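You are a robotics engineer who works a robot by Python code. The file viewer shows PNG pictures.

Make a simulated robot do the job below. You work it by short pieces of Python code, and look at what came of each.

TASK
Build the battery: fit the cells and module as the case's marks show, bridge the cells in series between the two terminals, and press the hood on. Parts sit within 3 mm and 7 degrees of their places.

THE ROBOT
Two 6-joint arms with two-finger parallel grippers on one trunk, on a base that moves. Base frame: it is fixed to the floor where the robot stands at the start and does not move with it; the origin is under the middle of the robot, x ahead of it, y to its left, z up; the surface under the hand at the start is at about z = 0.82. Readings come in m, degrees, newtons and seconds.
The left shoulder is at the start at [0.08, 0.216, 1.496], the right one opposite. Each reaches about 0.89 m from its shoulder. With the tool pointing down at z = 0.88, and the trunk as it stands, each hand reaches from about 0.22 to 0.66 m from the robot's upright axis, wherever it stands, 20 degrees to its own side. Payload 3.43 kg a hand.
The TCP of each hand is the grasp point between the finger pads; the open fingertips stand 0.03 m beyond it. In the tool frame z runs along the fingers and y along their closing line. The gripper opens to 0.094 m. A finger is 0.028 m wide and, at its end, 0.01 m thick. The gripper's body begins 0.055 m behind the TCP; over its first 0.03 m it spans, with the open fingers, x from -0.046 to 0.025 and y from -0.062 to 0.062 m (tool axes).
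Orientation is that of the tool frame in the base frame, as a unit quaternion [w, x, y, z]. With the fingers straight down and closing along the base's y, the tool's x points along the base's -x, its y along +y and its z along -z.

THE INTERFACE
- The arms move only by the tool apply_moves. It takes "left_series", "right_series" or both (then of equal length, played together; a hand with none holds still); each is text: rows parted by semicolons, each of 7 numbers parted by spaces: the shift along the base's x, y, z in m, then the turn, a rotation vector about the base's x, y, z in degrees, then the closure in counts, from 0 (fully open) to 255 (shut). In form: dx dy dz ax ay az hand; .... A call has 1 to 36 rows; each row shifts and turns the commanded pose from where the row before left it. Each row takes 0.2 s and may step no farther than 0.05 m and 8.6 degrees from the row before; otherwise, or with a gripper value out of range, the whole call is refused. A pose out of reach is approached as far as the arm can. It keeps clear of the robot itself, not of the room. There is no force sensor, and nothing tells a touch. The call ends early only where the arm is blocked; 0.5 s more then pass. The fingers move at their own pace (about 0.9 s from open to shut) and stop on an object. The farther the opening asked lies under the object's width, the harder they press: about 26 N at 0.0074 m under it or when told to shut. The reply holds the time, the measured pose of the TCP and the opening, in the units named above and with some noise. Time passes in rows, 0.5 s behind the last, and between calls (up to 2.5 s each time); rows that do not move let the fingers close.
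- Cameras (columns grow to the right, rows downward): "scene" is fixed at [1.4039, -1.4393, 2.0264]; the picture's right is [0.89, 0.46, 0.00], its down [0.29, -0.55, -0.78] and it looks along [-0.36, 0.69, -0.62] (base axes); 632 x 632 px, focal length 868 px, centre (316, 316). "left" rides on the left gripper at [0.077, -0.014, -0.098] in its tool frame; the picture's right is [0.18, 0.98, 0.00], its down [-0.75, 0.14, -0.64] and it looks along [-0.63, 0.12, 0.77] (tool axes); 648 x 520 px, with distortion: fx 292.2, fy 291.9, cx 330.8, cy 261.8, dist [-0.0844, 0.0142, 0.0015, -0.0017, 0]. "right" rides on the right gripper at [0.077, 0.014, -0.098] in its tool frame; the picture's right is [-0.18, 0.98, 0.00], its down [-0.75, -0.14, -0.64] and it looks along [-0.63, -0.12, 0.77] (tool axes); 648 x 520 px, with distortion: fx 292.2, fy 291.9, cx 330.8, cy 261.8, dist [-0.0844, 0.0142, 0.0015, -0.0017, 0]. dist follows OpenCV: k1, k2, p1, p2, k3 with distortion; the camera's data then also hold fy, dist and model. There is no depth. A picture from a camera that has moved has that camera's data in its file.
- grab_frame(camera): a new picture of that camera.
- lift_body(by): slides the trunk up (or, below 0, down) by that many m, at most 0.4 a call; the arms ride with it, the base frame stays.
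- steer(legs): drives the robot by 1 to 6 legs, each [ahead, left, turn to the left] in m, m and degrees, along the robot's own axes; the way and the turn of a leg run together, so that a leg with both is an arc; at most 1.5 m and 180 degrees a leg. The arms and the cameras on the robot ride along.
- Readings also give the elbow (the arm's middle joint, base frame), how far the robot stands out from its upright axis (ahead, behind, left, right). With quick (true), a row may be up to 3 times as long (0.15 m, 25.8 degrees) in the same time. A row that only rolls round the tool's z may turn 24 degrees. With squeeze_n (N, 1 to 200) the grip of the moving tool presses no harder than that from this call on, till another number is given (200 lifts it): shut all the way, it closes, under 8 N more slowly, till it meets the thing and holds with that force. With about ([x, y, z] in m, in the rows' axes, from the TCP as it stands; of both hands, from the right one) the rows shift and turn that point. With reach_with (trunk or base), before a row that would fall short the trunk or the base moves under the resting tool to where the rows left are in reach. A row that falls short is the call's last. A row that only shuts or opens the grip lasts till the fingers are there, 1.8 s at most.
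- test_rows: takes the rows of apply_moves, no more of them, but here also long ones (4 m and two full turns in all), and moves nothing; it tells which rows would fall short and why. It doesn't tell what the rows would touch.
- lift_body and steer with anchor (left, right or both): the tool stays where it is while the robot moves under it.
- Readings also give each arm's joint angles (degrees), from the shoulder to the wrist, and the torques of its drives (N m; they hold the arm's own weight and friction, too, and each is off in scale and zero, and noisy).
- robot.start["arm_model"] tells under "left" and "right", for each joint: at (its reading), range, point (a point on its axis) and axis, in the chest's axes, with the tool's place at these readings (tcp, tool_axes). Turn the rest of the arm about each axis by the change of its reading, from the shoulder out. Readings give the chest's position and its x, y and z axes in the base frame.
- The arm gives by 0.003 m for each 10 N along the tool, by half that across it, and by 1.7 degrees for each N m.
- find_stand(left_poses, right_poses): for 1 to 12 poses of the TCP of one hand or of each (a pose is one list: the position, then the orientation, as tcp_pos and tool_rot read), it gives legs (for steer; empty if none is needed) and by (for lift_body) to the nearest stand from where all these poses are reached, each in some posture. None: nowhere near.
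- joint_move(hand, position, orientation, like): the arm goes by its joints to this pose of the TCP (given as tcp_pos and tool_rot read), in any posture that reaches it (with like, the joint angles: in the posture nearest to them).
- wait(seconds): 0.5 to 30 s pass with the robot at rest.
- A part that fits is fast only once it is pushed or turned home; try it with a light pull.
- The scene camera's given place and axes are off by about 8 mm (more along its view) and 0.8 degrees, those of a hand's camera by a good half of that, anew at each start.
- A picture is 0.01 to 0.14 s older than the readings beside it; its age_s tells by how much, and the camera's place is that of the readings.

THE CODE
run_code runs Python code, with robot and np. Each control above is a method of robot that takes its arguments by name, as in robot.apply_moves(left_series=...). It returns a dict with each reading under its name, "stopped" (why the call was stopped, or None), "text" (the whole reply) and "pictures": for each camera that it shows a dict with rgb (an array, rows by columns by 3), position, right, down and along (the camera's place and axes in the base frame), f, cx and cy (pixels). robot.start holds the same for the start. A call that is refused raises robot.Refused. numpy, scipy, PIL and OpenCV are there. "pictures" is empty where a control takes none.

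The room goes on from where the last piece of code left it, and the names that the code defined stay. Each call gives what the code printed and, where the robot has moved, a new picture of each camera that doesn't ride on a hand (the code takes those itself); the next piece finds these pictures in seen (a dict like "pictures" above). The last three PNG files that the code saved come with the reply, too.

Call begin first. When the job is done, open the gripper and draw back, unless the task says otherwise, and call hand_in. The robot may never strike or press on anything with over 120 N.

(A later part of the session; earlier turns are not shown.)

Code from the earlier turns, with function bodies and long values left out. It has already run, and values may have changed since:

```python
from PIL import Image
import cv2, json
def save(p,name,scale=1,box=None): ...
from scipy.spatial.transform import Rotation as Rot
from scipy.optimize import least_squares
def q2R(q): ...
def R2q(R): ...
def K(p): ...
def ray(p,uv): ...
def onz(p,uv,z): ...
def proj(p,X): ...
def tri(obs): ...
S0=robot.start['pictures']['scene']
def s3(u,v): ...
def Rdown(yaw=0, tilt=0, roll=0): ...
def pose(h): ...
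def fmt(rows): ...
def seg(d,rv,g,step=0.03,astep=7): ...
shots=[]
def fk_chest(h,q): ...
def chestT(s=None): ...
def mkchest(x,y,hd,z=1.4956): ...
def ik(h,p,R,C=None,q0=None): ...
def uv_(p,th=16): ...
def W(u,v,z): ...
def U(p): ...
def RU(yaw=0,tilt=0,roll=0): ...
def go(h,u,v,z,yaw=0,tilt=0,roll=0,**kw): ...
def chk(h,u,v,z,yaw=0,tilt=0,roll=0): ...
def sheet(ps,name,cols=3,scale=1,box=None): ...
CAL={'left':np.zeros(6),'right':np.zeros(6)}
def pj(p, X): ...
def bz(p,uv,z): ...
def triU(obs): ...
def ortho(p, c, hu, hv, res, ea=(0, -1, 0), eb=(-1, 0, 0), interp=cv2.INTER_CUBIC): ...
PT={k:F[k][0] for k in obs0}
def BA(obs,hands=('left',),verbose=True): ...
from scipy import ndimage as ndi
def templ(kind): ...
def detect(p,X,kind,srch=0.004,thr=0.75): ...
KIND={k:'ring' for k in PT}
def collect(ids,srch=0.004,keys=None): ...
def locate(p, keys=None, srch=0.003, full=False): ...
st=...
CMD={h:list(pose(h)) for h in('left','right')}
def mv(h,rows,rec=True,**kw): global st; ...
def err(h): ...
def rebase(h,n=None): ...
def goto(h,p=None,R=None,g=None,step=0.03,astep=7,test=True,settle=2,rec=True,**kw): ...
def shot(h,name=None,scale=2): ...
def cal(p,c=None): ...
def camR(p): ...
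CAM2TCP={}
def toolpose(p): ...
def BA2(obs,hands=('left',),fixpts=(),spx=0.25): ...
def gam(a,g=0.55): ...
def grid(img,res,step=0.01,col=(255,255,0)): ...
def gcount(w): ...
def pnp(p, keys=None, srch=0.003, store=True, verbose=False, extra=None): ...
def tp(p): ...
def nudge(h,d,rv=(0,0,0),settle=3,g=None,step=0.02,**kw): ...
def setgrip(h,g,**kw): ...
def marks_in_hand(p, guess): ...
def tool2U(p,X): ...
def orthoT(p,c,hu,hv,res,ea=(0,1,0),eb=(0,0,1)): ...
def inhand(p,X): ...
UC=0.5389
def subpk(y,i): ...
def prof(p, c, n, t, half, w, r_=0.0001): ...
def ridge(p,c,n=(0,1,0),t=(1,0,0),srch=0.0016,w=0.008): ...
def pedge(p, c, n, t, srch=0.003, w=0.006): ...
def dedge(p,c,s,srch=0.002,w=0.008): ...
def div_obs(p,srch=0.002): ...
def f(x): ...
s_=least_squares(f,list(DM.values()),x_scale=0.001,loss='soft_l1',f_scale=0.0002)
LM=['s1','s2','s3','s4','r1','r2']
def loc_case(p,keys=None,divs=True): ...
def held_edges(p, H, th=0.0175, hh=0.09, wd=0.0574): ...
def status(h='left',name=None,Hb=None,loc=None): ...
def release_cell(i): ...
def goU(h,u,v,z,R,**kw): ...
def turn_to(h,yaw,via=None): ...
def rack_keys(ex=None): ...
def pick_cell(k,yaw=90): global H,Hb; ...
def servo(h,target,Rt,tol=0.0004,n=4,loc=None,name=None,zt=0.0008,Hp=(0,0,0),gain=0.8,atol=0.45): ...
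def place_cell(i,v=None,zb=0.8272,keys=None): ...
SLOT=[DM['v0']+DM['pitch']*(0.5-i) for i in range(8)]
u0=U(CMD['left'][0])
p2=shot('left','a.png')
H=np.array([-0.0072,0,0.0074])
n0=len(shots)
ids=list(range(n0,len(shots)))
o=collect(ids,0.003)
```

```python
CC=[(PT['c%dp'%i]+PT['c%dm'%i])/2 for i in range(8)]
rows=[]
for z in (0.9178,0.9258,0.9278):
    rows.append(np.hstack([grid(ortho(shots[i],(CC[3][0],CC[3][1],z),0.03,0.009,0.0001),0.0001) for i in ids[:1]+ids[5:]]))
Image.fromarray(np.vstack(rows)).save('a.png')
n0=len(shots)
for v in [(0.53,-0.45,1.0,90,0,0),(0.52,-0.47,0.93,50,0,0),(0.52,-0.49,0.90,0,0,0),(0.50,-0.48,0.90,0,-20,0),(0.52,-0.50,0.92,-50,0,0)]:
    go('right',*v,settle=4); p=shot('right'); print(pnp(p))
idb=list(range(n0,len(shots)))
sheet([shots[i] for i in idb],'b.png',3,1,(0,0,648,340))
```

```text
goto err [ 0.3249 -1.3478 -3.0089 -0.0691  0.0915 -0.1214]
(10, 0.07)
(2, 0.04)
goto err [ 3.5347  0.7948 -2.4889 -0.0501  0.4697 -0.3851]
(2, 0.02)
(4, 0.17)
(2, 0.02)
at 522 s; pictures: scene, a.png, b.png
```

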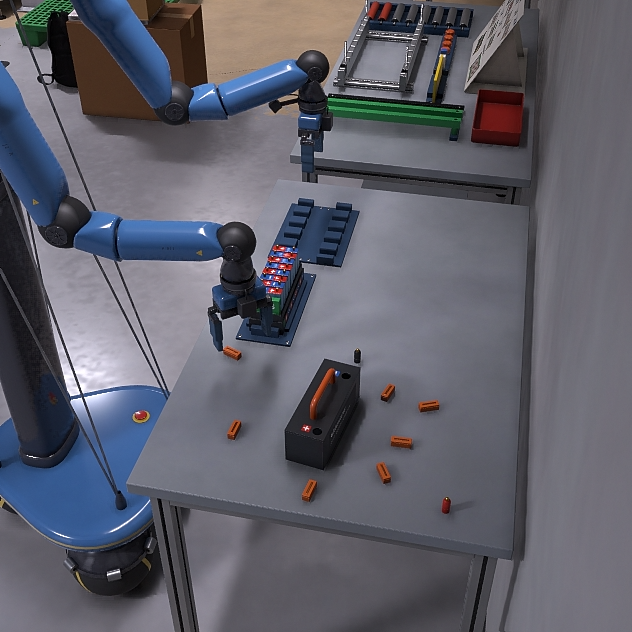

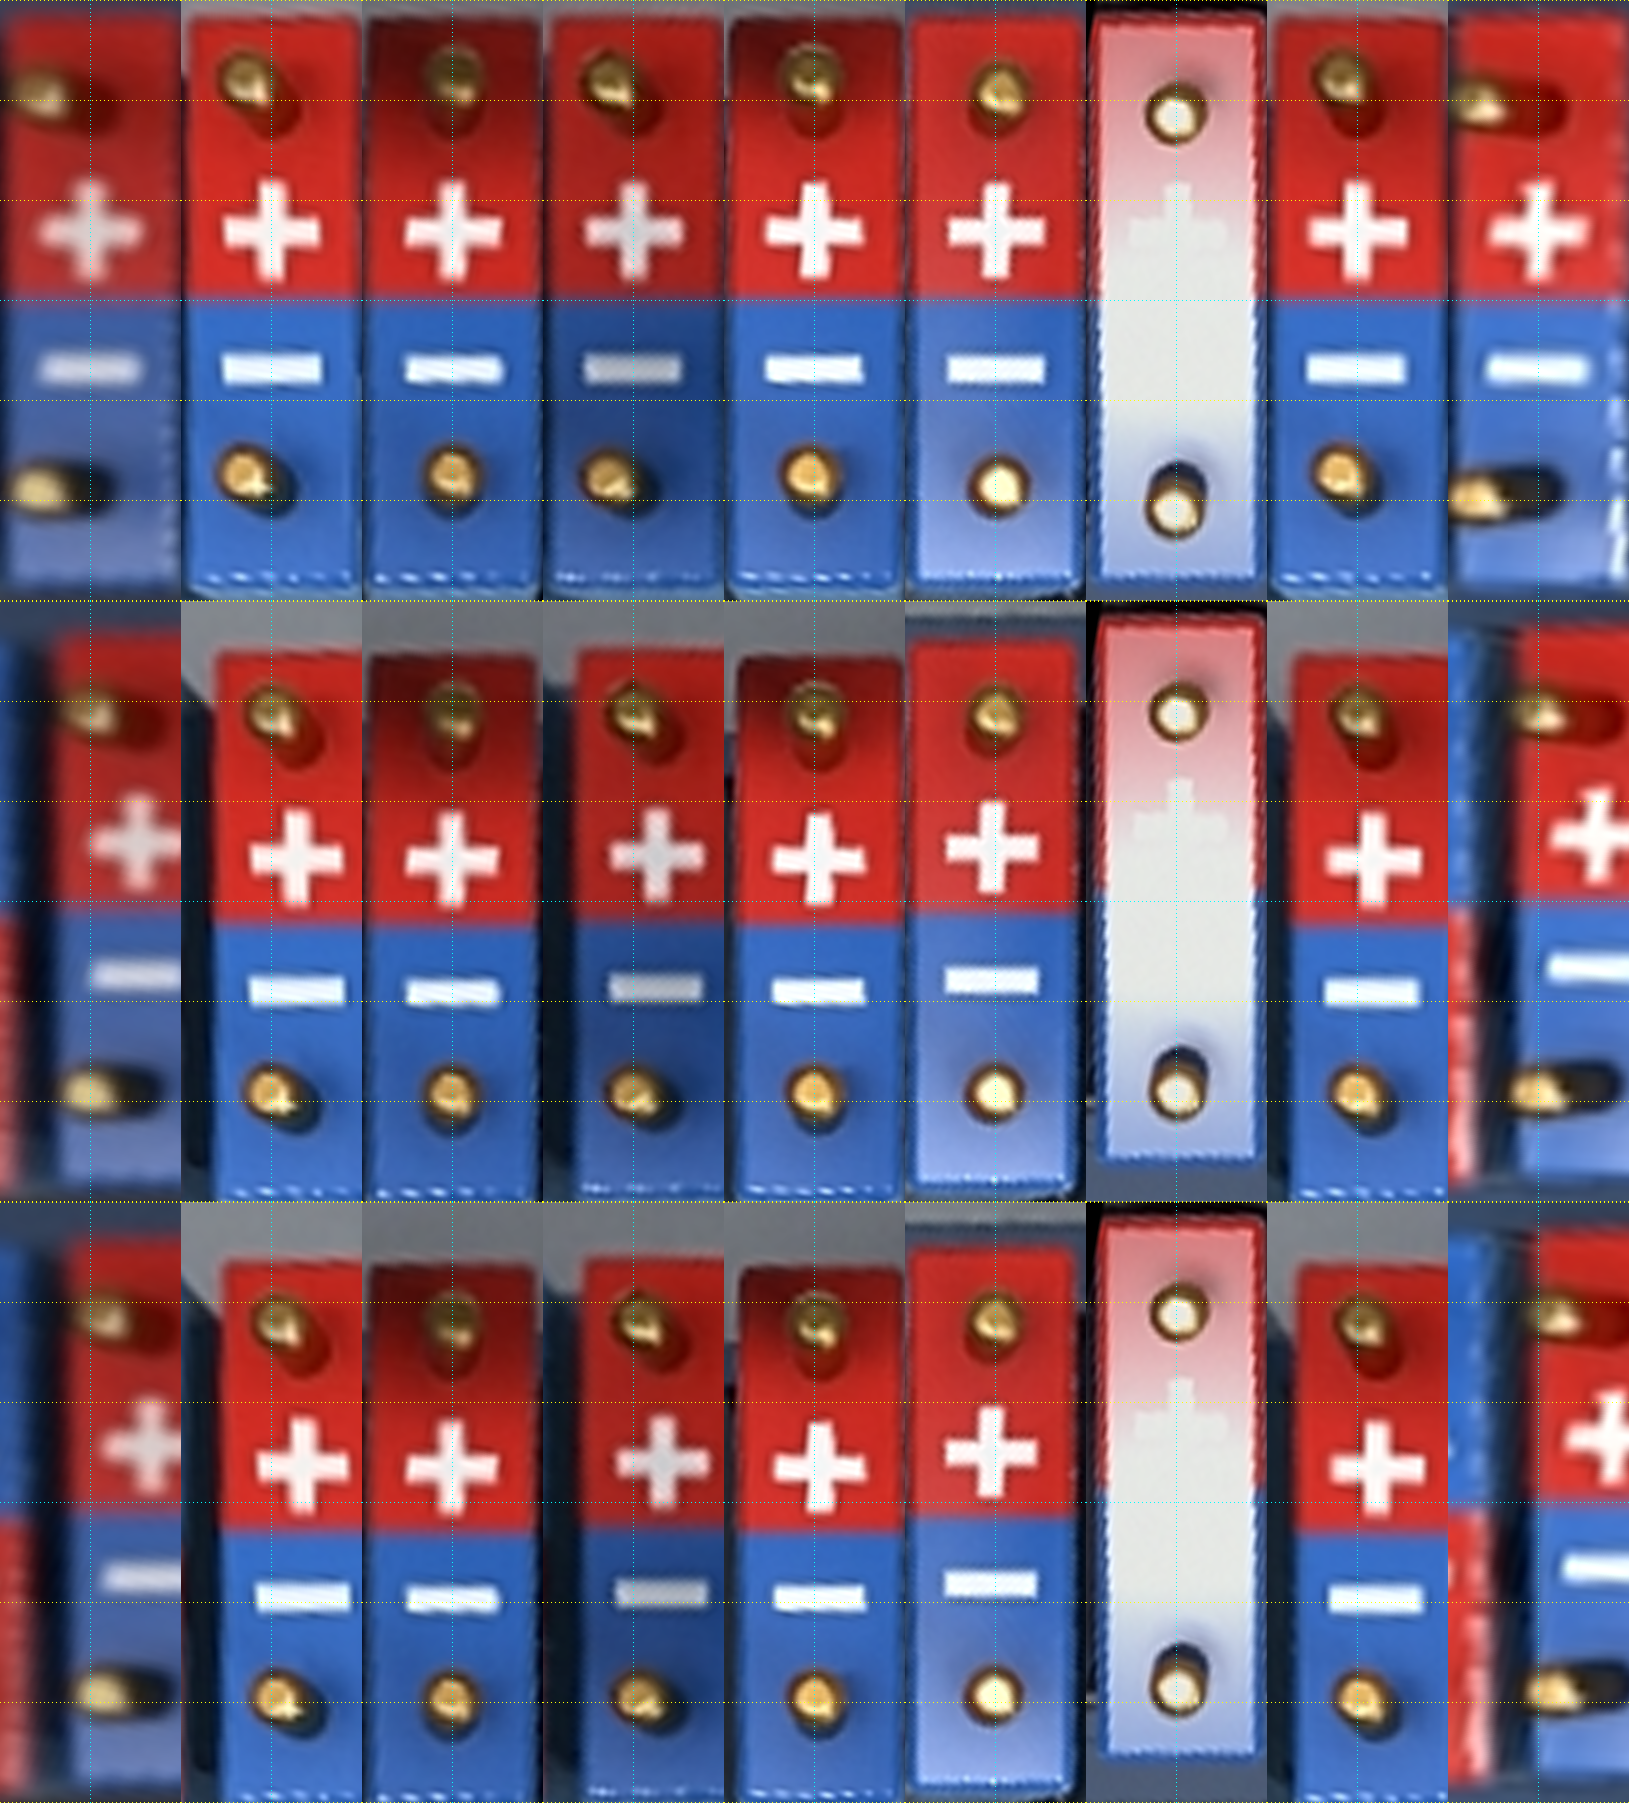

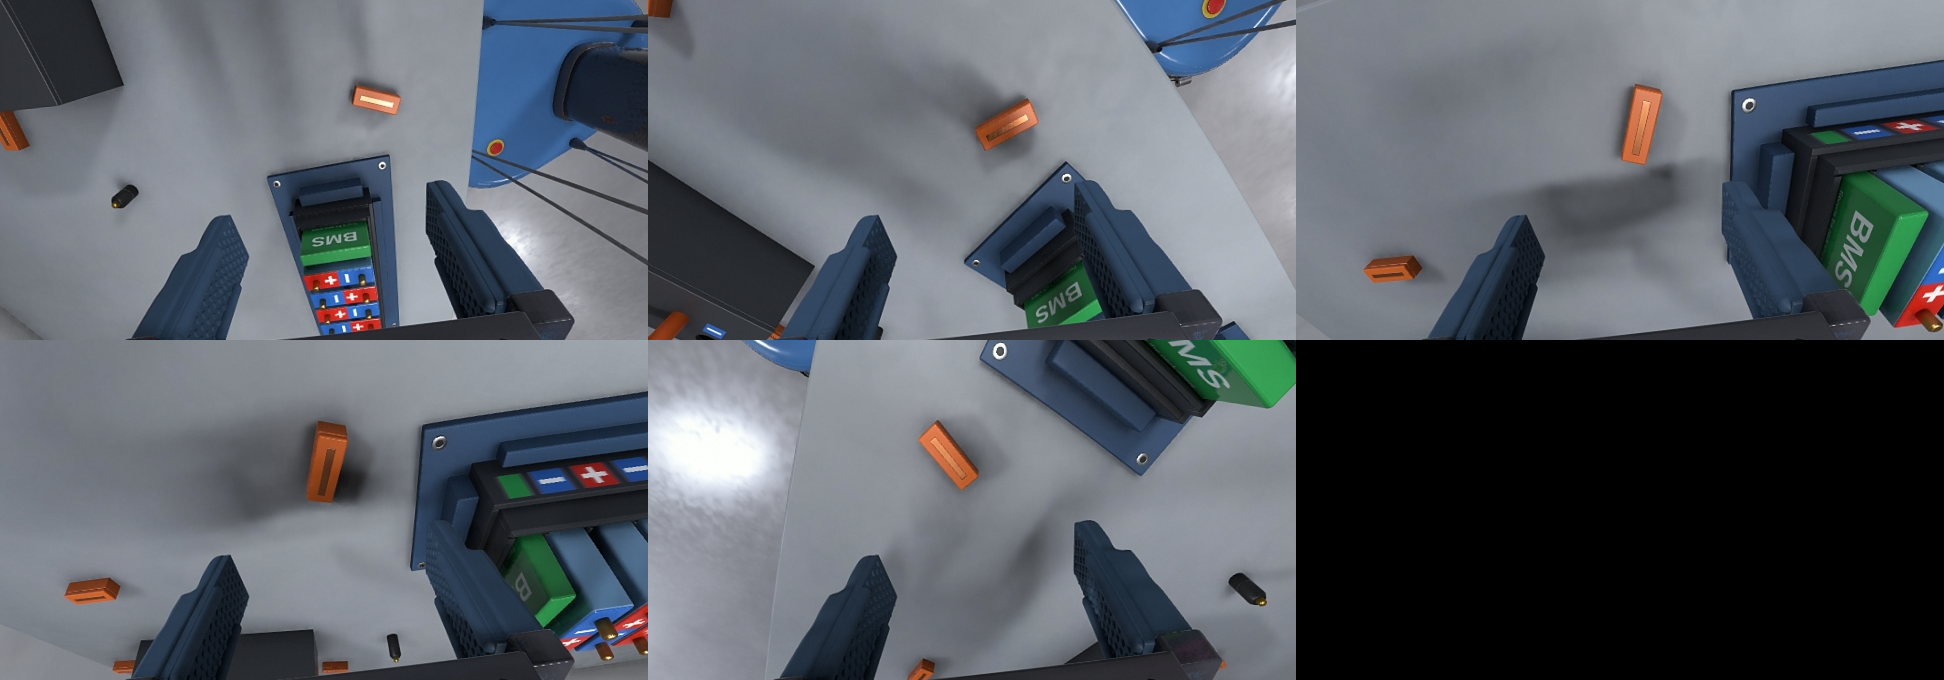

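```python
from scipy.spatial import ConvexHull
def orange(p):
    a=p['rgb'].astype(np.float32); return (a[...,0]-a[...,2])/(a.sum(2)+30)
def outline(p,uv,thr=0.13,rad=60,up=4,fn=orange):
    x0=int(max(0,uv[0]-rad)); y0=int(max(0,uv[1]-rad)); 
    a=p['rgb'][y0:int(uv[1]+rad),x0:int(uv[0]+rad)]
    if a.size==0: return None
    o=fn({'rgb':cv2.resize(a,None,fx=up,fy=up,interpolation=cv2.INTER_CUBIC)})
    lab,n=ndi.label(ndi.binary_fill_holes(o>thr))
    if n==0: return None
    cs=np.array(ndi.center_of_mass(lab>0,lab,range(1,n+1)))[:,::-1]/up+[x0,y0]; sz=ndi.sum(lab>0,lab,range(1,n+1))
    d=np.linalg.norm(cs-uv,axis=1)+1e3*(sz<40*up*up); k=d.argmin()
    if d[k]>rad: return None
    c=max(cv2.findContours((lab==k+1).astype(np.uint8),cv2.RETR_EXTERNAL,cv2.CHAIN_APPROX_NONE)[0],key=len)[:,0,:]
    return (c[::3]+0.5)/up-0.5+[x0,y0]
def boxpts(c,R,L,Wd,Hh):  # c: bottom centre; long axis = x of R
    return np.array(c)+R.apply([[a*L/2,b*Wd/2,z*Hh] for a in(-1,1) for b in(-1,1) for z in(0,1)])
def hulld(P,C):
    eq=ConvexHull(P).equations; return (C@eq[:,:2].T+eq[:,2]).max(1)
def fit_box(ps,u,v,yaw,dims=None,z0=0.82,fs=0.3):
    Cs=[(p,outline(p,pj(p,(u,v,z0+0.007)))) for p in ps]; Cs=[c for c in Cs if c[1] is not None]
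    def f(x):
        d=dims if dims is not None else x[3:6]; zz=z0 if dims is not None else x[6]
        B=boxpts((x[0],x[1],zz),Rot.from_euler('z',x[2]),*d); return np.concatenate([hulld(pj(p,B),C) for p,C in Cs])
    best=None
    for y0 in ([yaw] if yaw is not None else (0,45,90,135)):
        x0=[u,v,np.radians(y0)]+([] if dims is not None else [0.037,0.014,0.014,z0])
        s=least_squares(f,x0,x_scale=[.001,.001,.05]+[.001]*(len(x0)-3),loss='soft_l1',f_scale=fs)
        if best is None or s.cost<best.cost: best=s
    x=best.x.copy(); x[2]=(np.degrees(x[2])+90)%180-90
    return x,round(float(np.sqrt(np.mean(best.fun**2))),2),len(Cs)
ps=[shots[i] for i in idb]; b=bz(ps[2],(1643-1296,124),0.834); print(b)
x,e,n=fit_box(ps+[shots[i] for i in (62,63,64,65,69,71,72,73,78)],b[0],b[1],None); print(x,e,n)
crops=[]
for p in ps:
    uv=pj(p,(x[0],x[1],0.827)).astype(int); crops.append(p['rgb'][max(0,uv[1]-50):max(0,uv[1]-50)+100,uv[0]-50:uv[0]+50])
sheet(crops,'a.png',3,5)
```

```text
[ 0.4855 -0.4742  0.834 ]
[  0.4877  -0.4759 -21.8561   0.0377   0.0141   0.0123   0.8208] 0.59 14
at 522 s; pictures: a.png
```

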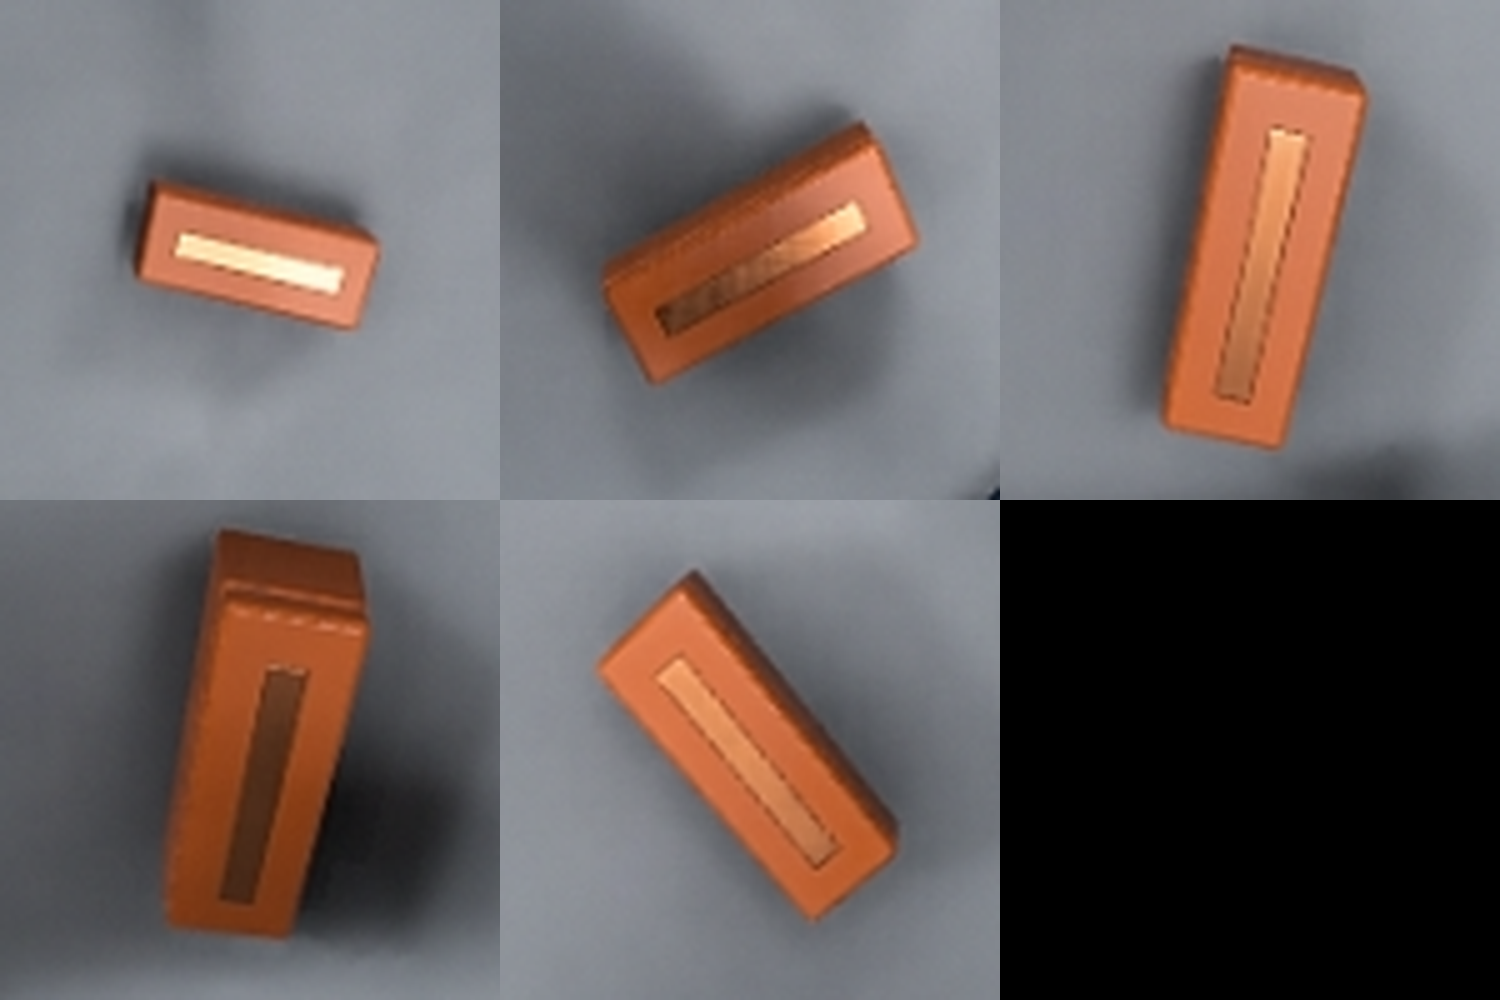

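```python
BD=(0.0377,0.0141,0.0127)
go('right',0.53,-0.52,1.0,0)
n0=len(shots)
for v in [(0.62,-0.50,1.06,0,0,0),(0.66,-0.55,1.08,0,-5,0),(0.64,-0.72,1.08,0,0,0),(0.64,-0.72,1.08,40,0,0),(0.66,-0.60,1.08,-40,0,0)]:
    go('right',*v,settle=4); p=shot('right'); pnp(p)
idv=list(range(n0,len(shots)))
sheet([shots[i] for i in idv],'b.png',3,1,(0,0,648,340))
save(seen['scene'],'a.png',2.5,(0,280,330,632))
```

```text
goto err [ 1.5564  1.1504 -2.3989 -0.227  -0.058  -0.3796]
at 535 s; pictures: scene, b.png, a.png
```

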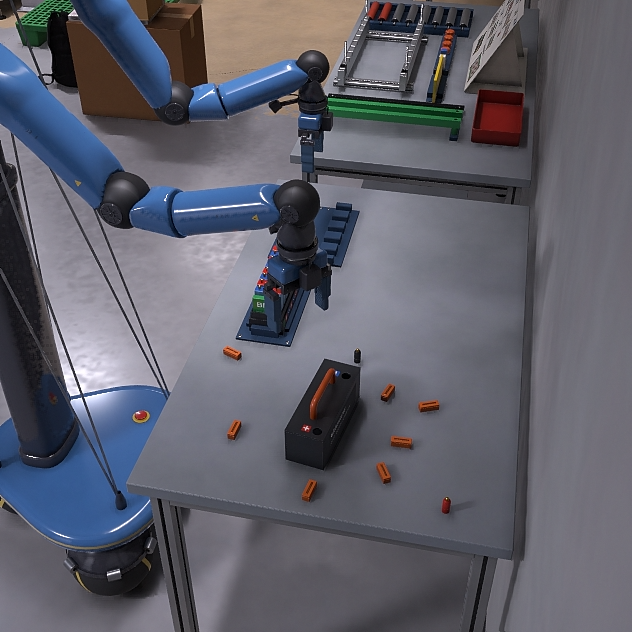

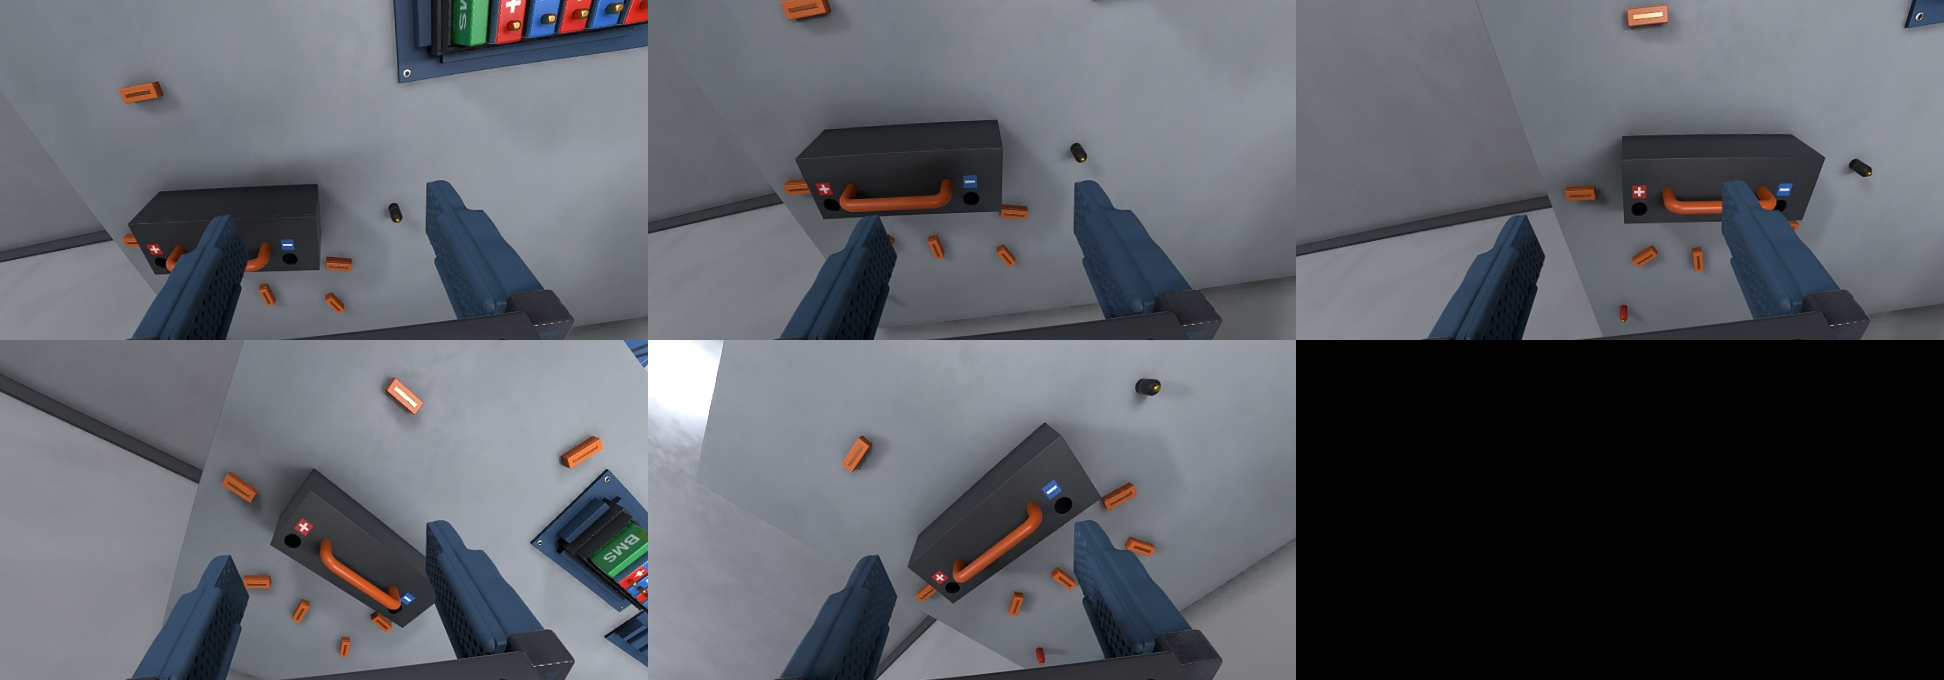

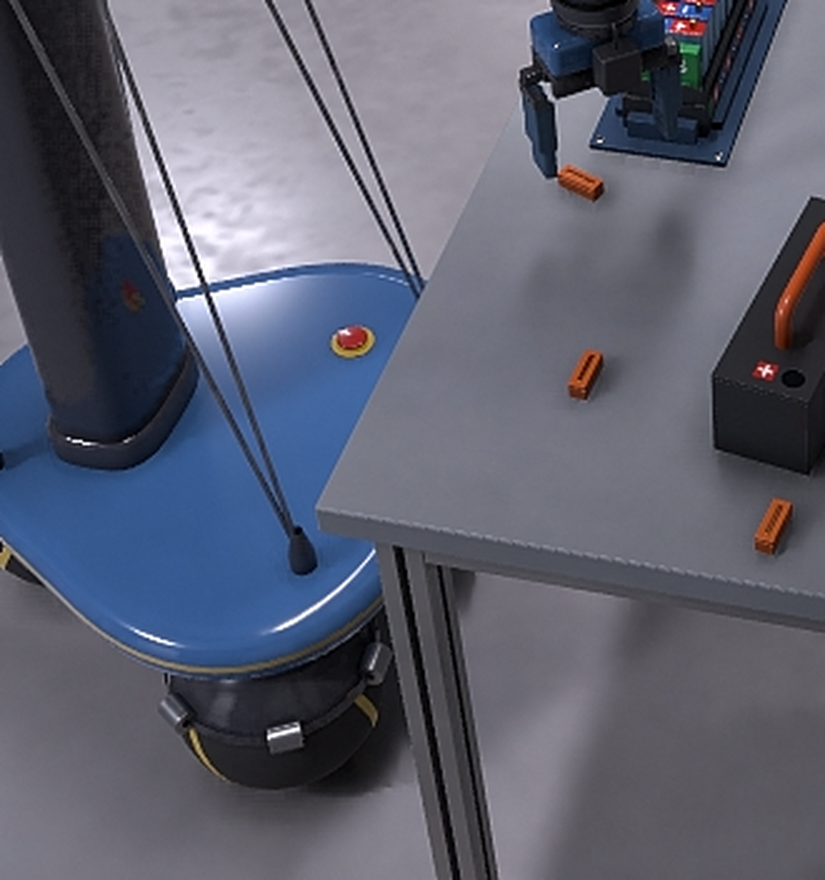

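```python
V=[shots[i] for i in idv]
init={'b2':(2,(1647-1296,16)),'b3':(2,(1580-1296,193)),'b4':(2,(1645-1296,256)),'b5':(2,(1698-1296,259)),'b6':(1,(1007-648,255)),'b7':(1,(1014-648,212))}
use={'b2':[0,2,3,4],'b3':[2,3],'b4':[2,3,4],'b5':[0,1,2,3,4],'b6':[0,1,4],'b7':[0]}
BR={'b1':x[:3].copy()}
for k,(j,uv) in init.items():
    b=bz(V[j],uv,0.828); xx,e,n=fit_box([V[j] for j in use[k]],b[0],b[1],None,BD,0.8206); BR[k]=xx; print(k,xx,e)
blk=triU([(V[1],(1082-648,159)),(V[2],(1869-1296,173)),(V[4],(1156-648,387-340)),(V[0],(398,220))]); red=triU([(V[2],(1624-1296,319)),(V[4],(1042-648,661-340))]); print(blk,red)
hp=triU([(V[0],(154,249)),(V[1],(824-648,188.5)),(V[2],(1639-1296,191.5)),(V[3],(304,527-340)),(V[4],(939.5-648,578-340))]); hm=triU([(V[0],(287.5,245)),(V[1],(970-648,182)),(V[2],(1785-1296,189.5)),(V[4],(1051-648,489-340))]); print(hp,hm)
# scene camera fit
P3=[[*BR[k][:2],0.827] for k in ('b1','b2','b3','b4','b5','b6','b7')]+[blk[0],red[0],hp[0],PT['s1'],PT['s3'],PT['s4'],PT['r1']]
P2=[s3(*a) for a in [(127,609),(133,839),(358,1022),(581,968),(634,876),(717,768),(594,727),(503,599),(770,1046),(348,834),(149,559),(292,578),(368,377),(331,327)]]
SC=dict(S0); SC['hand']='scene'; CAL['scene']=np.zeros(6); CAM2TCP['scene']=np.zeros(3)
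def f(x): CAL['scene']=x; return np.r_[(pj(SC,P3)-P2).ravel(),x/[.008,.008,.016,.014,.014,.014]*0.5]
s_=least_squares(f,np.zeros(6),x_scale=0.001); f(s_.x); print(s_.x,np.abs(s_.fun).max())
def s25(u,v): return (u/2.5,280+v/2.5)
print('corner',bz(SC,s25(318,510),0.82),'far corner',bz(SC,(513,550),0.82),bz(SC,(528,207),0.82))
for z in (0.78,0.75): print('leg',z,bz(SC,s25(378,543),z),bz(SC,s25(424,553),z))
for uv in [(378,543),(447,879),(424,553),(488,879)]:
    d=U(ray(cal(SC),s25(*uv))[0]); o=U(cal(SC)['position']); print([np.round(o+d*(v-o[1])/d[1],3) for v in(-0.82,-0.80)])
for z in (0.2,0.25,0.3): print(z,'anchor',bz(SC,s25(302,565),z),'rim',bz(SC,s25(240,665),z),bz(SC,s25(378,590),z),'estop',bz(SC,s25(352,342),z))
print('ball',bz(SC,s25(278,700),0.1), U(st['chest position']))
```

```text
b2 [ 0.5547 -0.6855 85.3979] 0.39
b3 [ 0.7249 -0.7979 81.5783] 0.49
b4 [  0.8452  -0.7308 -61.1357] 0.32
Traceback (most recent call last):
  File "code50", line 7, in <module>
    b=bz(V[j],uv,0.828); xx,e,n=fit_box([V[j] for j in use[k]],b[0],b[1],None,BD,0.8206); BR[k]=xx; print(k,xx,e)
                                ~~~~~~~^^^^^^^^^^^^^^^^^^^^^^^^^^^^^^^^^^^^^^^^^^^^^^^^^
  File "code48", line 29, in fit_box
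    s=least_squares(f,x0,x_scale=[.001,.001,.05]+[.001]*(len(x0)-3),loss='soft_l1',f_scale=fs)
  File "code48", line 25, in f
    B=boxpts((x[0],x[1],zz),Rot.from_euler('z',x[2]),*d); return np.concatenate([hulld(pj(p,B),C) for p,C in Cs])
                                                                                 ~~~~~^^^^^^^^^^^
  File "code48", line 20, in hulld
    eq=ConvexHull(P).equations; return (C@eq[:,:2].T+eq[:,2]).max(1)
       ~~~~~~~~~~^^^
scipy.spatial._qhull.QhullError: QH6421 qhull internal error (qh_maxsimplex): qh.MAXwidth required for qh_maxsimplex.  Used to estimate determinate

While executing:  | qhull i Qt
Options selected for Qhull 2020.2.r 2020/08/31:
  run-id 926012577  incidence  Qtriangulate  _pre-merge  _zero-centrum
  _max-width  0  Error-roundoff 8.6e-12  _one-merge 4.3e-11
  _near-inside 2.1e-10  Visible-distance 1.7e-11  U-max-coplanar 1.7e-11
  Width-outside 3.4e-11  _wide-facet 1e-10  _maxoutside 5.1e-11

A Qhull internal error has occurred.  Please send the input and output to
qhull_bug@qhull.org. If you can duplicate the error with logging ('T4z'), please
include the log file.
at 535 s; pictures: none, as the robot has not moved
```

```python
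def fit_box(ps,u,v,yaw,dims=None,z0=0.8206,fs=0.3):
    dims=dims or BD
    Cs=[(p,outline(p,pj(p,(u,v,z0+0.007)))) for p in ps]; Cs=[c for c in Cs if c[1] is not None]
    def f(x):
        B=boxpts((x[0],x[1],z0),Rot.from_euler('z',x[2]),*dims); return np.concatenate([hulld(pj(p,B),C) for p,C in Cs])
    best=None
    for y0 in ([yaw] if yaw is not None else (0,45,90,135)):
        x0=np.array([u,v,np.radians(y0)])
        s=least_squares(f,x0,x_scale=[.001,.001,.05],loss='soft_l1',f_scale=fs,bounds=(x0-[.02,.02,1],x0+[.02,.02,1]))
        if best is None or s.cost<best.cost: best=s
    x=best.x.copy(); x[2]=(np.degrees(x[2])+90)%180-90
    return x,round(float(np.sqrt(np.mean(best.fun**2))),2),len(Cs)
for k,(j,uv) in init.items():
    b=bz(V[j],uv,0.828); xx,e,n=fit_box([V[j] for j in use[k]],b[0],b[1],None,BD,0.8206); BR[k]=xx; print(k,xx,e)
blk=triU([(V[1],(1082-648,159)),(V[2],(1869-1296,173)),(V[4],(1156-648,387-340)),(V[0],(398,220))]); red=triU([(V[2],(1624-1296,319)),(V[4],(1042-648,661-340))]); print(blk,red)
hp=triU([(V[0],(154,249)),(V[1],(824-648,188.5)),(V[2],(1639-1296,191.5)),(V[3],(304,527-340)),(V[4],(939.5-648,578-340))]); hm=triU([(V[0],(287.5,245)),(V[1],(970-648,182)),(V[2],(1785-1296,189.5)),(V[4],(1051-648,489-340))]); print(hp,hm)
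P3=[[*BR[k][:2],0.827] for k in ('b1','b2','b3','b4','b5','b6','b7')]+[blk[0],red[0],hp[0],PT['s1'],PT['s3'],PT['s4'],PT['r1']]
P2=[s3(*a) for a in [(127,609),(133,839),(358,1022),(581,968),(634,876),(717,768),(594,727),(503,599),(770,1046),(348,834),(149,559),(292,578),(368,377),(331,327)]]
SC=dict(S0); SC['hand']='scene'; CAL['scene']=np.zeros(6); CAM2TCP['scene']=np.zeros(3)
def f(x): CAL['scene']=x; return np.r_[(pj(SC,P3)-P2).ravel(),x/[.008,.008,.016,.014,.014,.014]*0.5]
s_=least_squares(f,np.zeros(6),x_scale=0.001); f(s_.x); print(s_.x,np.abs(s_.fun).max())
def s25(u,v): return (u/2.5,280+v/2.5)
print('corner',bz(SC,s25(318,510),0.82),'far corner',bz(SC,(513,550),0.82),bz(SC,(528,207),0.82))
for uv in [(378,543),(447,879),(424,553),(488,879)]:
    d=U(ray(cal(SC),s25(*uv))[0]); o=U(cal(SC)['position']); print([np.round(o+d*(v-o[1])/d[1],3) for v in(-0.83,-0.80)])
for z in (0.2,0.25,0.3): print(z,'anchor',bz(SC,s25(302,565),z),'rim',bz(SC,s25(240,665),z),bz(SC,s25(378,590),z),'estop',bz(SC,s25(352,342),z))
print('ball',bz(SC,s25(278,700),0.1), U(st['chest position']))
```

```text
b2 [ 0.5547 -0.6855 85.3979] 0.39
b3 [ 0.7249 -0.7979 81.5782] 0.49
b4 [  0.8452  -0.7308 -61.1357] 0.32
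b5 [ 0.8654 -0.6504  2.1949] 0.44
b6 [ 0.9042 -0.5453 23.1916] 0.49
b7 [ 0.8212 -0.525  73.5214] 0.21
(array([ 0.7443, -0.4387,  0.8515]), [array([ 0.7, -0.6]), array([0. , 0.2]), array([0.1, 0.8]), array([-0.5, -0.1])]) (array([ 0.962 , -0.784 ,  0.8476]), [array([ 0. , -0.1]), array([0. , 0.1])])
(array([ 0.7012, -0.7191,  0.8987]), [array([-0.2,  0.8]), array([ 0.8, -0.1]), array([-0.2,  0.3]), array([ 0.1, -0.4]), array([-0.5, -0.5])]) (array([ 0.7235, -0.5666,  0.8993]), [array([-0.4,  0.2]), array([ 0.4, -1. ]), array([ 0., -0.]), array([0.5, 0.8])])
[ 0.001   0.006   0.0093 -0.0049 -0.012  -0.0018] 0.565977062598165
corner [ 0.4042 -0.8462  0.82  ] far corner [ 1.0789 -0.845   0.82  ] [1.0732 0.245  0.82  ]
[array([ 0.437, -0.83 ,  0.773]), array([ 0.42 , -0.8  ,  0.733])]
[array([ 0.441, -0.83 ,  0.332]), array([ 0.425, -0.8  ,  0.278])]
[array([ 0.472, -0.83 ,  0.771]), array([ 0.456, -0.8  ,  0.731])]
[array([ 0.479, -0.83 ,  0.345]), array([ 0.464, -0.8  ,  0.292])]
0.2 anchor [ 0.1299 -0.4434  0.2   ] rim [ 0.1175 -0.5753  0.2   ] [ 0.2199 -0.4575  0.2   ] estop [ 0.061  -0.1233  0.2   ]
0.25 anchor [ 0.1527 -0.4798  0.25  ] rim [ 0.1406 -0.608   0.25  ] [ 0.2402 -0.4935  0.25  ] estop [ 0.0856 -0.1685  0.25  ]
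0.3 anchor [ 0.1754 -0.5162  0.3   ] rim [ 0.1637 -0.6408  0.3   ] [ 0.2605 -0.5295  0.3   ] estop [ 0.1102 -0.2137  0.3   ]
ball [ 0.1282 -0.5425  0.1   ] [ 0.016  -0.3321  1.496 ]
at 535 s; pictures: none, as the robot has not moved
```

```python
print(chk('left',0.28,0.12,0.97,-25,-15),chk('left',0.42,0.05,1.25,0,-60))
go('left',0.40,0.12,1.0,0); go('left',0.28,0.12,0.97,-25,-15,settle=3); shot('left','a.png')
go('left',0.36,0.10,1.05,0,-30); go('left',0.45,0.05,1.25,0,-60); print(st['left_joint angles'],U(st['left_elbow']))
```

```text
(array([  62.3,   -9.8,    0. ,  112.8,   15.3, -101.8,  -83.9]), 0.0, 13.2) (array([ 48.6,  -7.3,   0. , 147.6,  40.5, -91.1, -28.7]), 0.0, -0.6)
goto err [ 5.7825 -3.4447  1.2975  0.0199 -0.1198 -0.1494]
goto err [ 4.0682  1.8162  1.3975  0.1692  0.1712 -0.2902]
[43.1, -3.1, 0.0, 144.2, 36.2, -89.6, -25.6] [ 0.1082 -0.1044  1.1295]
at 542 s; pictures: scene, a.png
```

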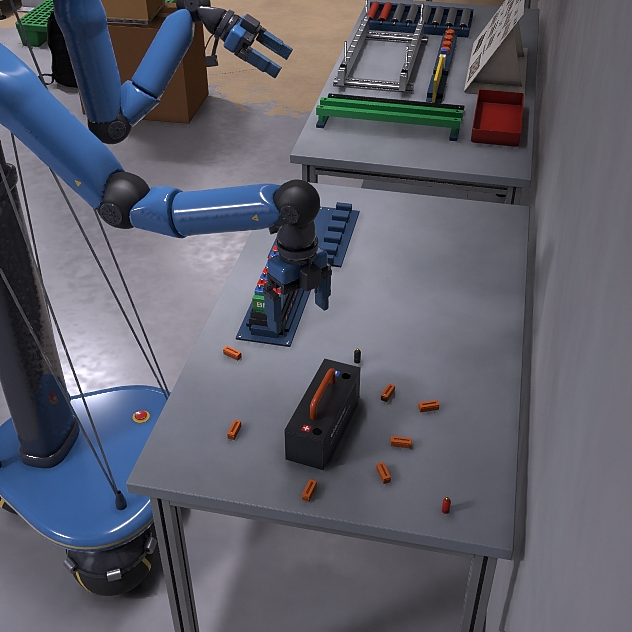

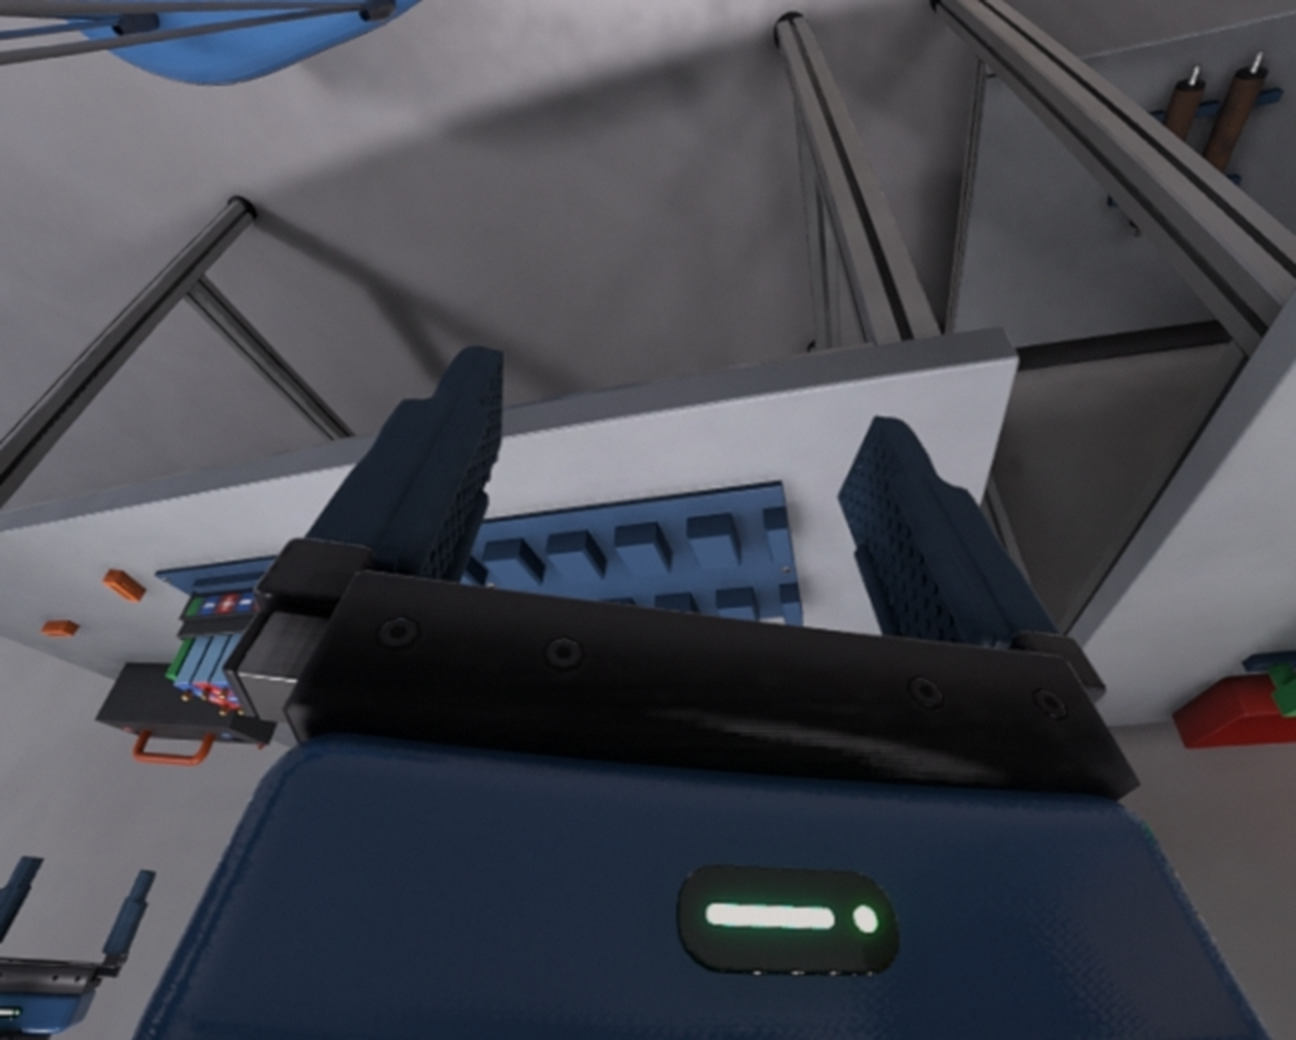

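```python
def draw_box(p,B,name,rad=70,scale=6,extra=None):
    uv=pj(p,B); c=uv.mean(0).astype(int); x0,y0=max(0,c[0]-rad),max(0,c[1]-rad)
    im=cv2.resize(p['rgb'][y0:c[1]+rad,x0:c[0]+rad],None,fx=scale,fy=scale,interpolation=cv2.INTER_CUBIC)
    q=((uv-[x0,y0]+0.5)*scale).astype(int)
    for i in range(8):
        for j in range(i):
            if bin(i^j).count('1')==1: cv2.line(im,tuple(map(int,q[i])),tuple(map(int,q[j])),(0,255,0),1)
    if name: Image.fromarray(im).save(name)
    return im
def near_yaw(a,ref): return a+180*round((ref-a)/180)
def cur_yaw(h):
    x=U(CMD[h][1].apply([-1,0,0])); return np.degrees(np.arctan2(x[1],x[0]))
b=BR['b1']
go('right',0.53,-0.52,1.0,-22,settle=0)
go('right',b[0],b[1],0.895,b[2],g=gcount(0.04),settle=4)
p=shot('right','a.png'); print(pnp(p),tp(p)); xx,e,n=fit_box([p],*b); print(xx,e,b)
draw_box(p,boxpts((*xx[:2],0.8206),Rot.from_euler('z',xx[2],degrees=True),*BD),'b.png')
```

```text
goto err [ 2.0732  4.2057  0.2811 -0.1084  0.0372 -0.2088]
(2, 0.03) (array([ 0.4901, -0.4764,  0.8932]), array([-0.1451,  0.2012, -0.3408]))
[  0.4876  -0.4758 -21.8553] 0.26 [  0.4877  -0.4759 -21.8561]
at 546 s; pictures: scene, a.png, b.png
```

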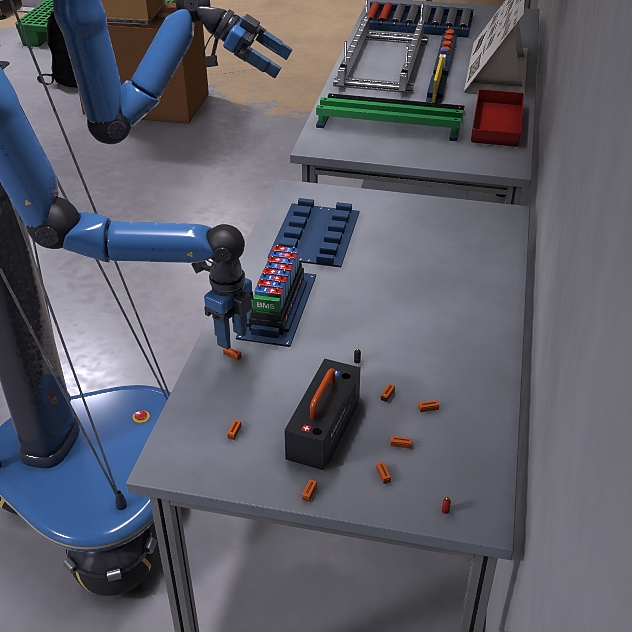

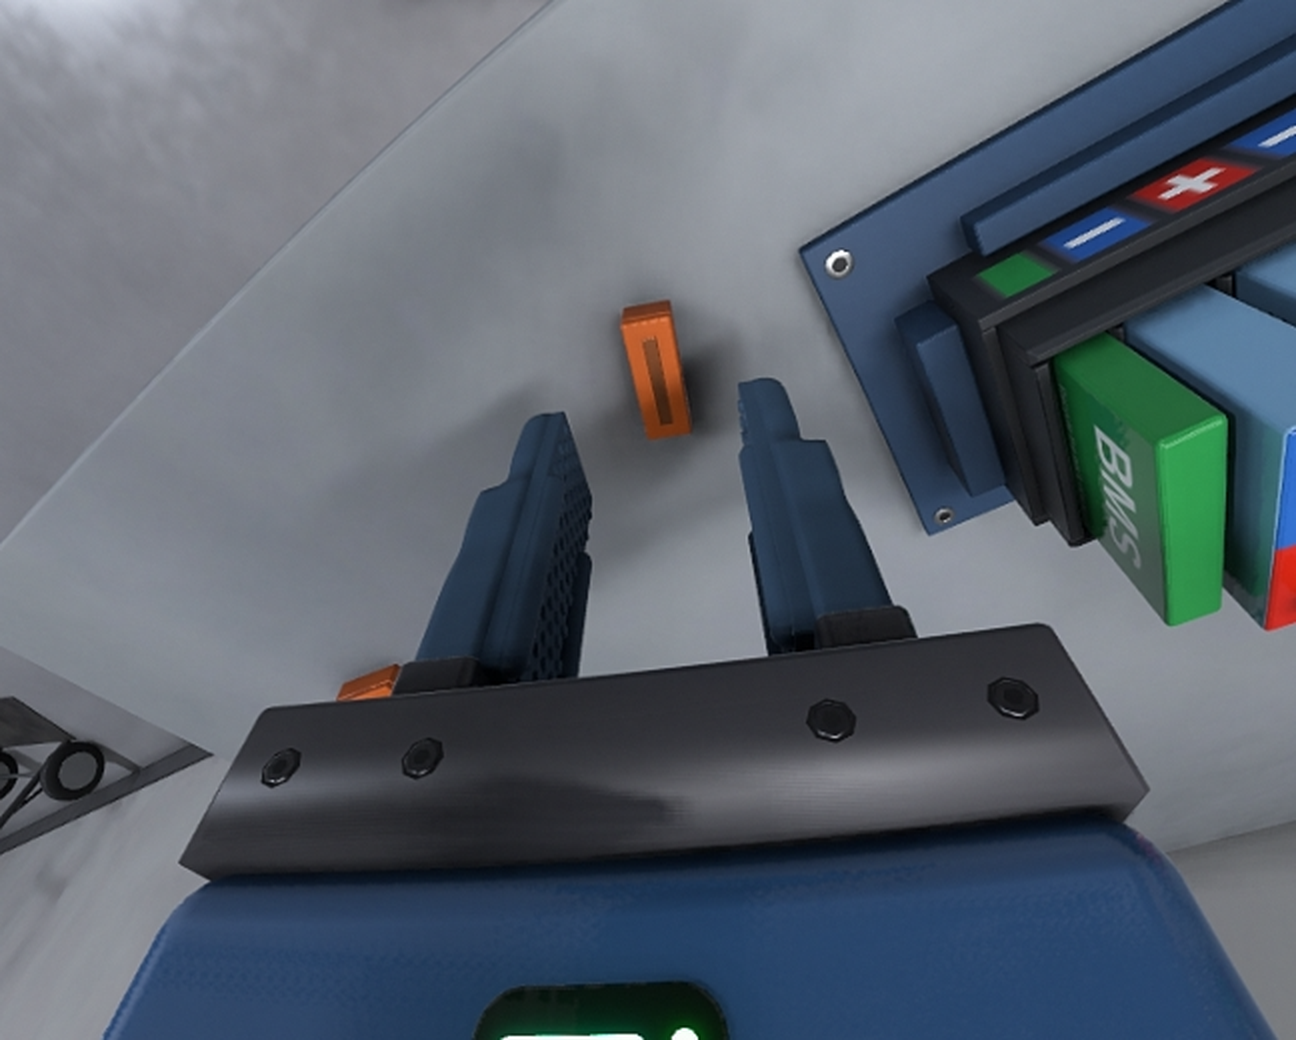

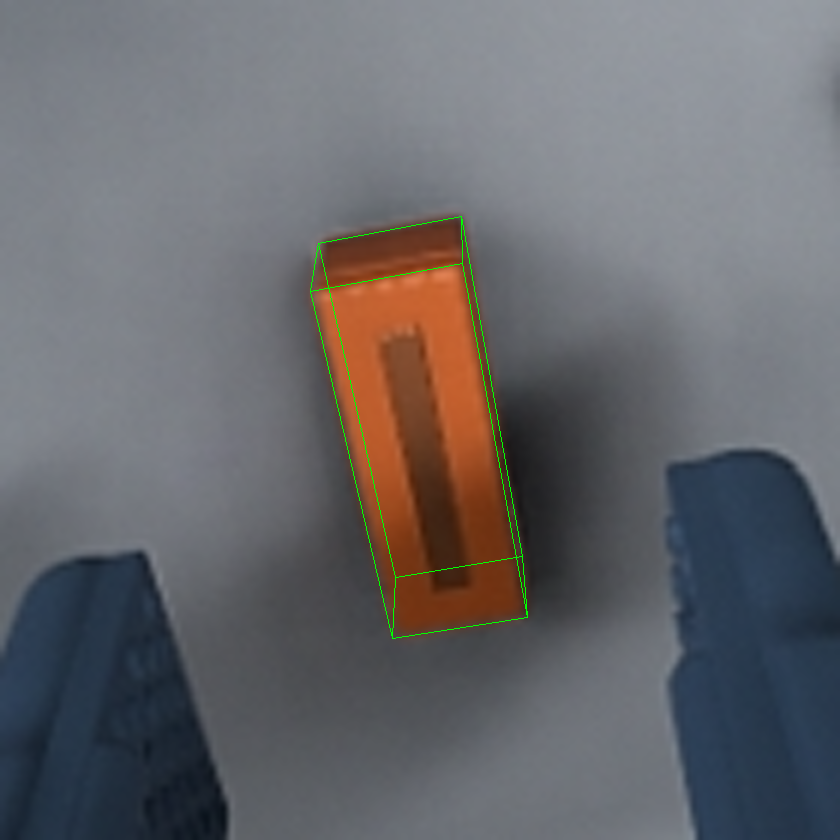

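```python
ZP=0.8532
def rel_bridge(b,name=None):
    p=shot('right',name); pnp(p); xx,e,n=fit_box([p],*b); t,R=toolpose(p)
    x=U(R.apply([-1,0,0])); yw=np.degrees(np.arctan2(x[1],x[0]))
    d=np.r_[xx[:2],ZP]-U(t); da=near_yaw(xx[2],yw)-yw
    print('  bridge',np.round(xx,4),'fit',e,'to go mm',np.round(d*1000,2),'deg',round(da,2)); return p,xx,d,da
d=np.r_[xx[:2],ZP]-tp(p)[0]; nudge('right',d+[0,0,0.002],(0,0,0.3),step=0.01)
for it in range(4):
    p,xx,d,da=rel_bridge(xx)
    if np.abs(d).max()<0.0008 and abs(da)<0.7: break
    nudge('right',d*0.8,(0,0,da*(abs(da)>0.4)))
pb=p; print(setgrip('right',255,squeeze_n=30))
p1=shot('right'); pnp(p1); print(tp(p1), inhand(pb,(*xx[:2],0.8206)))
nudge('right',(0,0,0.04),step=0.01); p2=shot('right','a.png'); print(st['right_opening'])
Hbr=inhand(pb,(*xx[:2],0.8206)); Hbr[1]=0
def held_box(p,Hc,dims=BD,pitch=0):
    t,R=toolpose(p); return np.array([tool2U(p,Hc+Rot.from_euler('y',pitch,degrees=True).apply([a*dims[0]/2,b*dims[1]/2,-z*dims[2]])) for a in(-1,1) for b in(-1,1) for z in(0,1)])
Image.fromarray(np.hstack([draw_box(q,held_box(q,Hbr),None,50,7) for q in (p1,p2)])).save('b.png')
```

```text
bridge [  0.4873  -0.4757 -21.9511] fit 0.79 to go mm [ 0.39 -1.52 -1.65] deg -0.23
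  bridge [  0.4874  -0.4756 -21.5904] fit 0.73 to go mm [-0.   -0.42 -0.37] deg 0.09
0.0136
(array([ 0.4875, -0.4752,  0.8533]), array([-0.2049,  0.2683, -0.1374])) [-0.0002 -0.0002  0.033 ]
0.0136
at 551 s; pictures: scene, a.png, b.png
```

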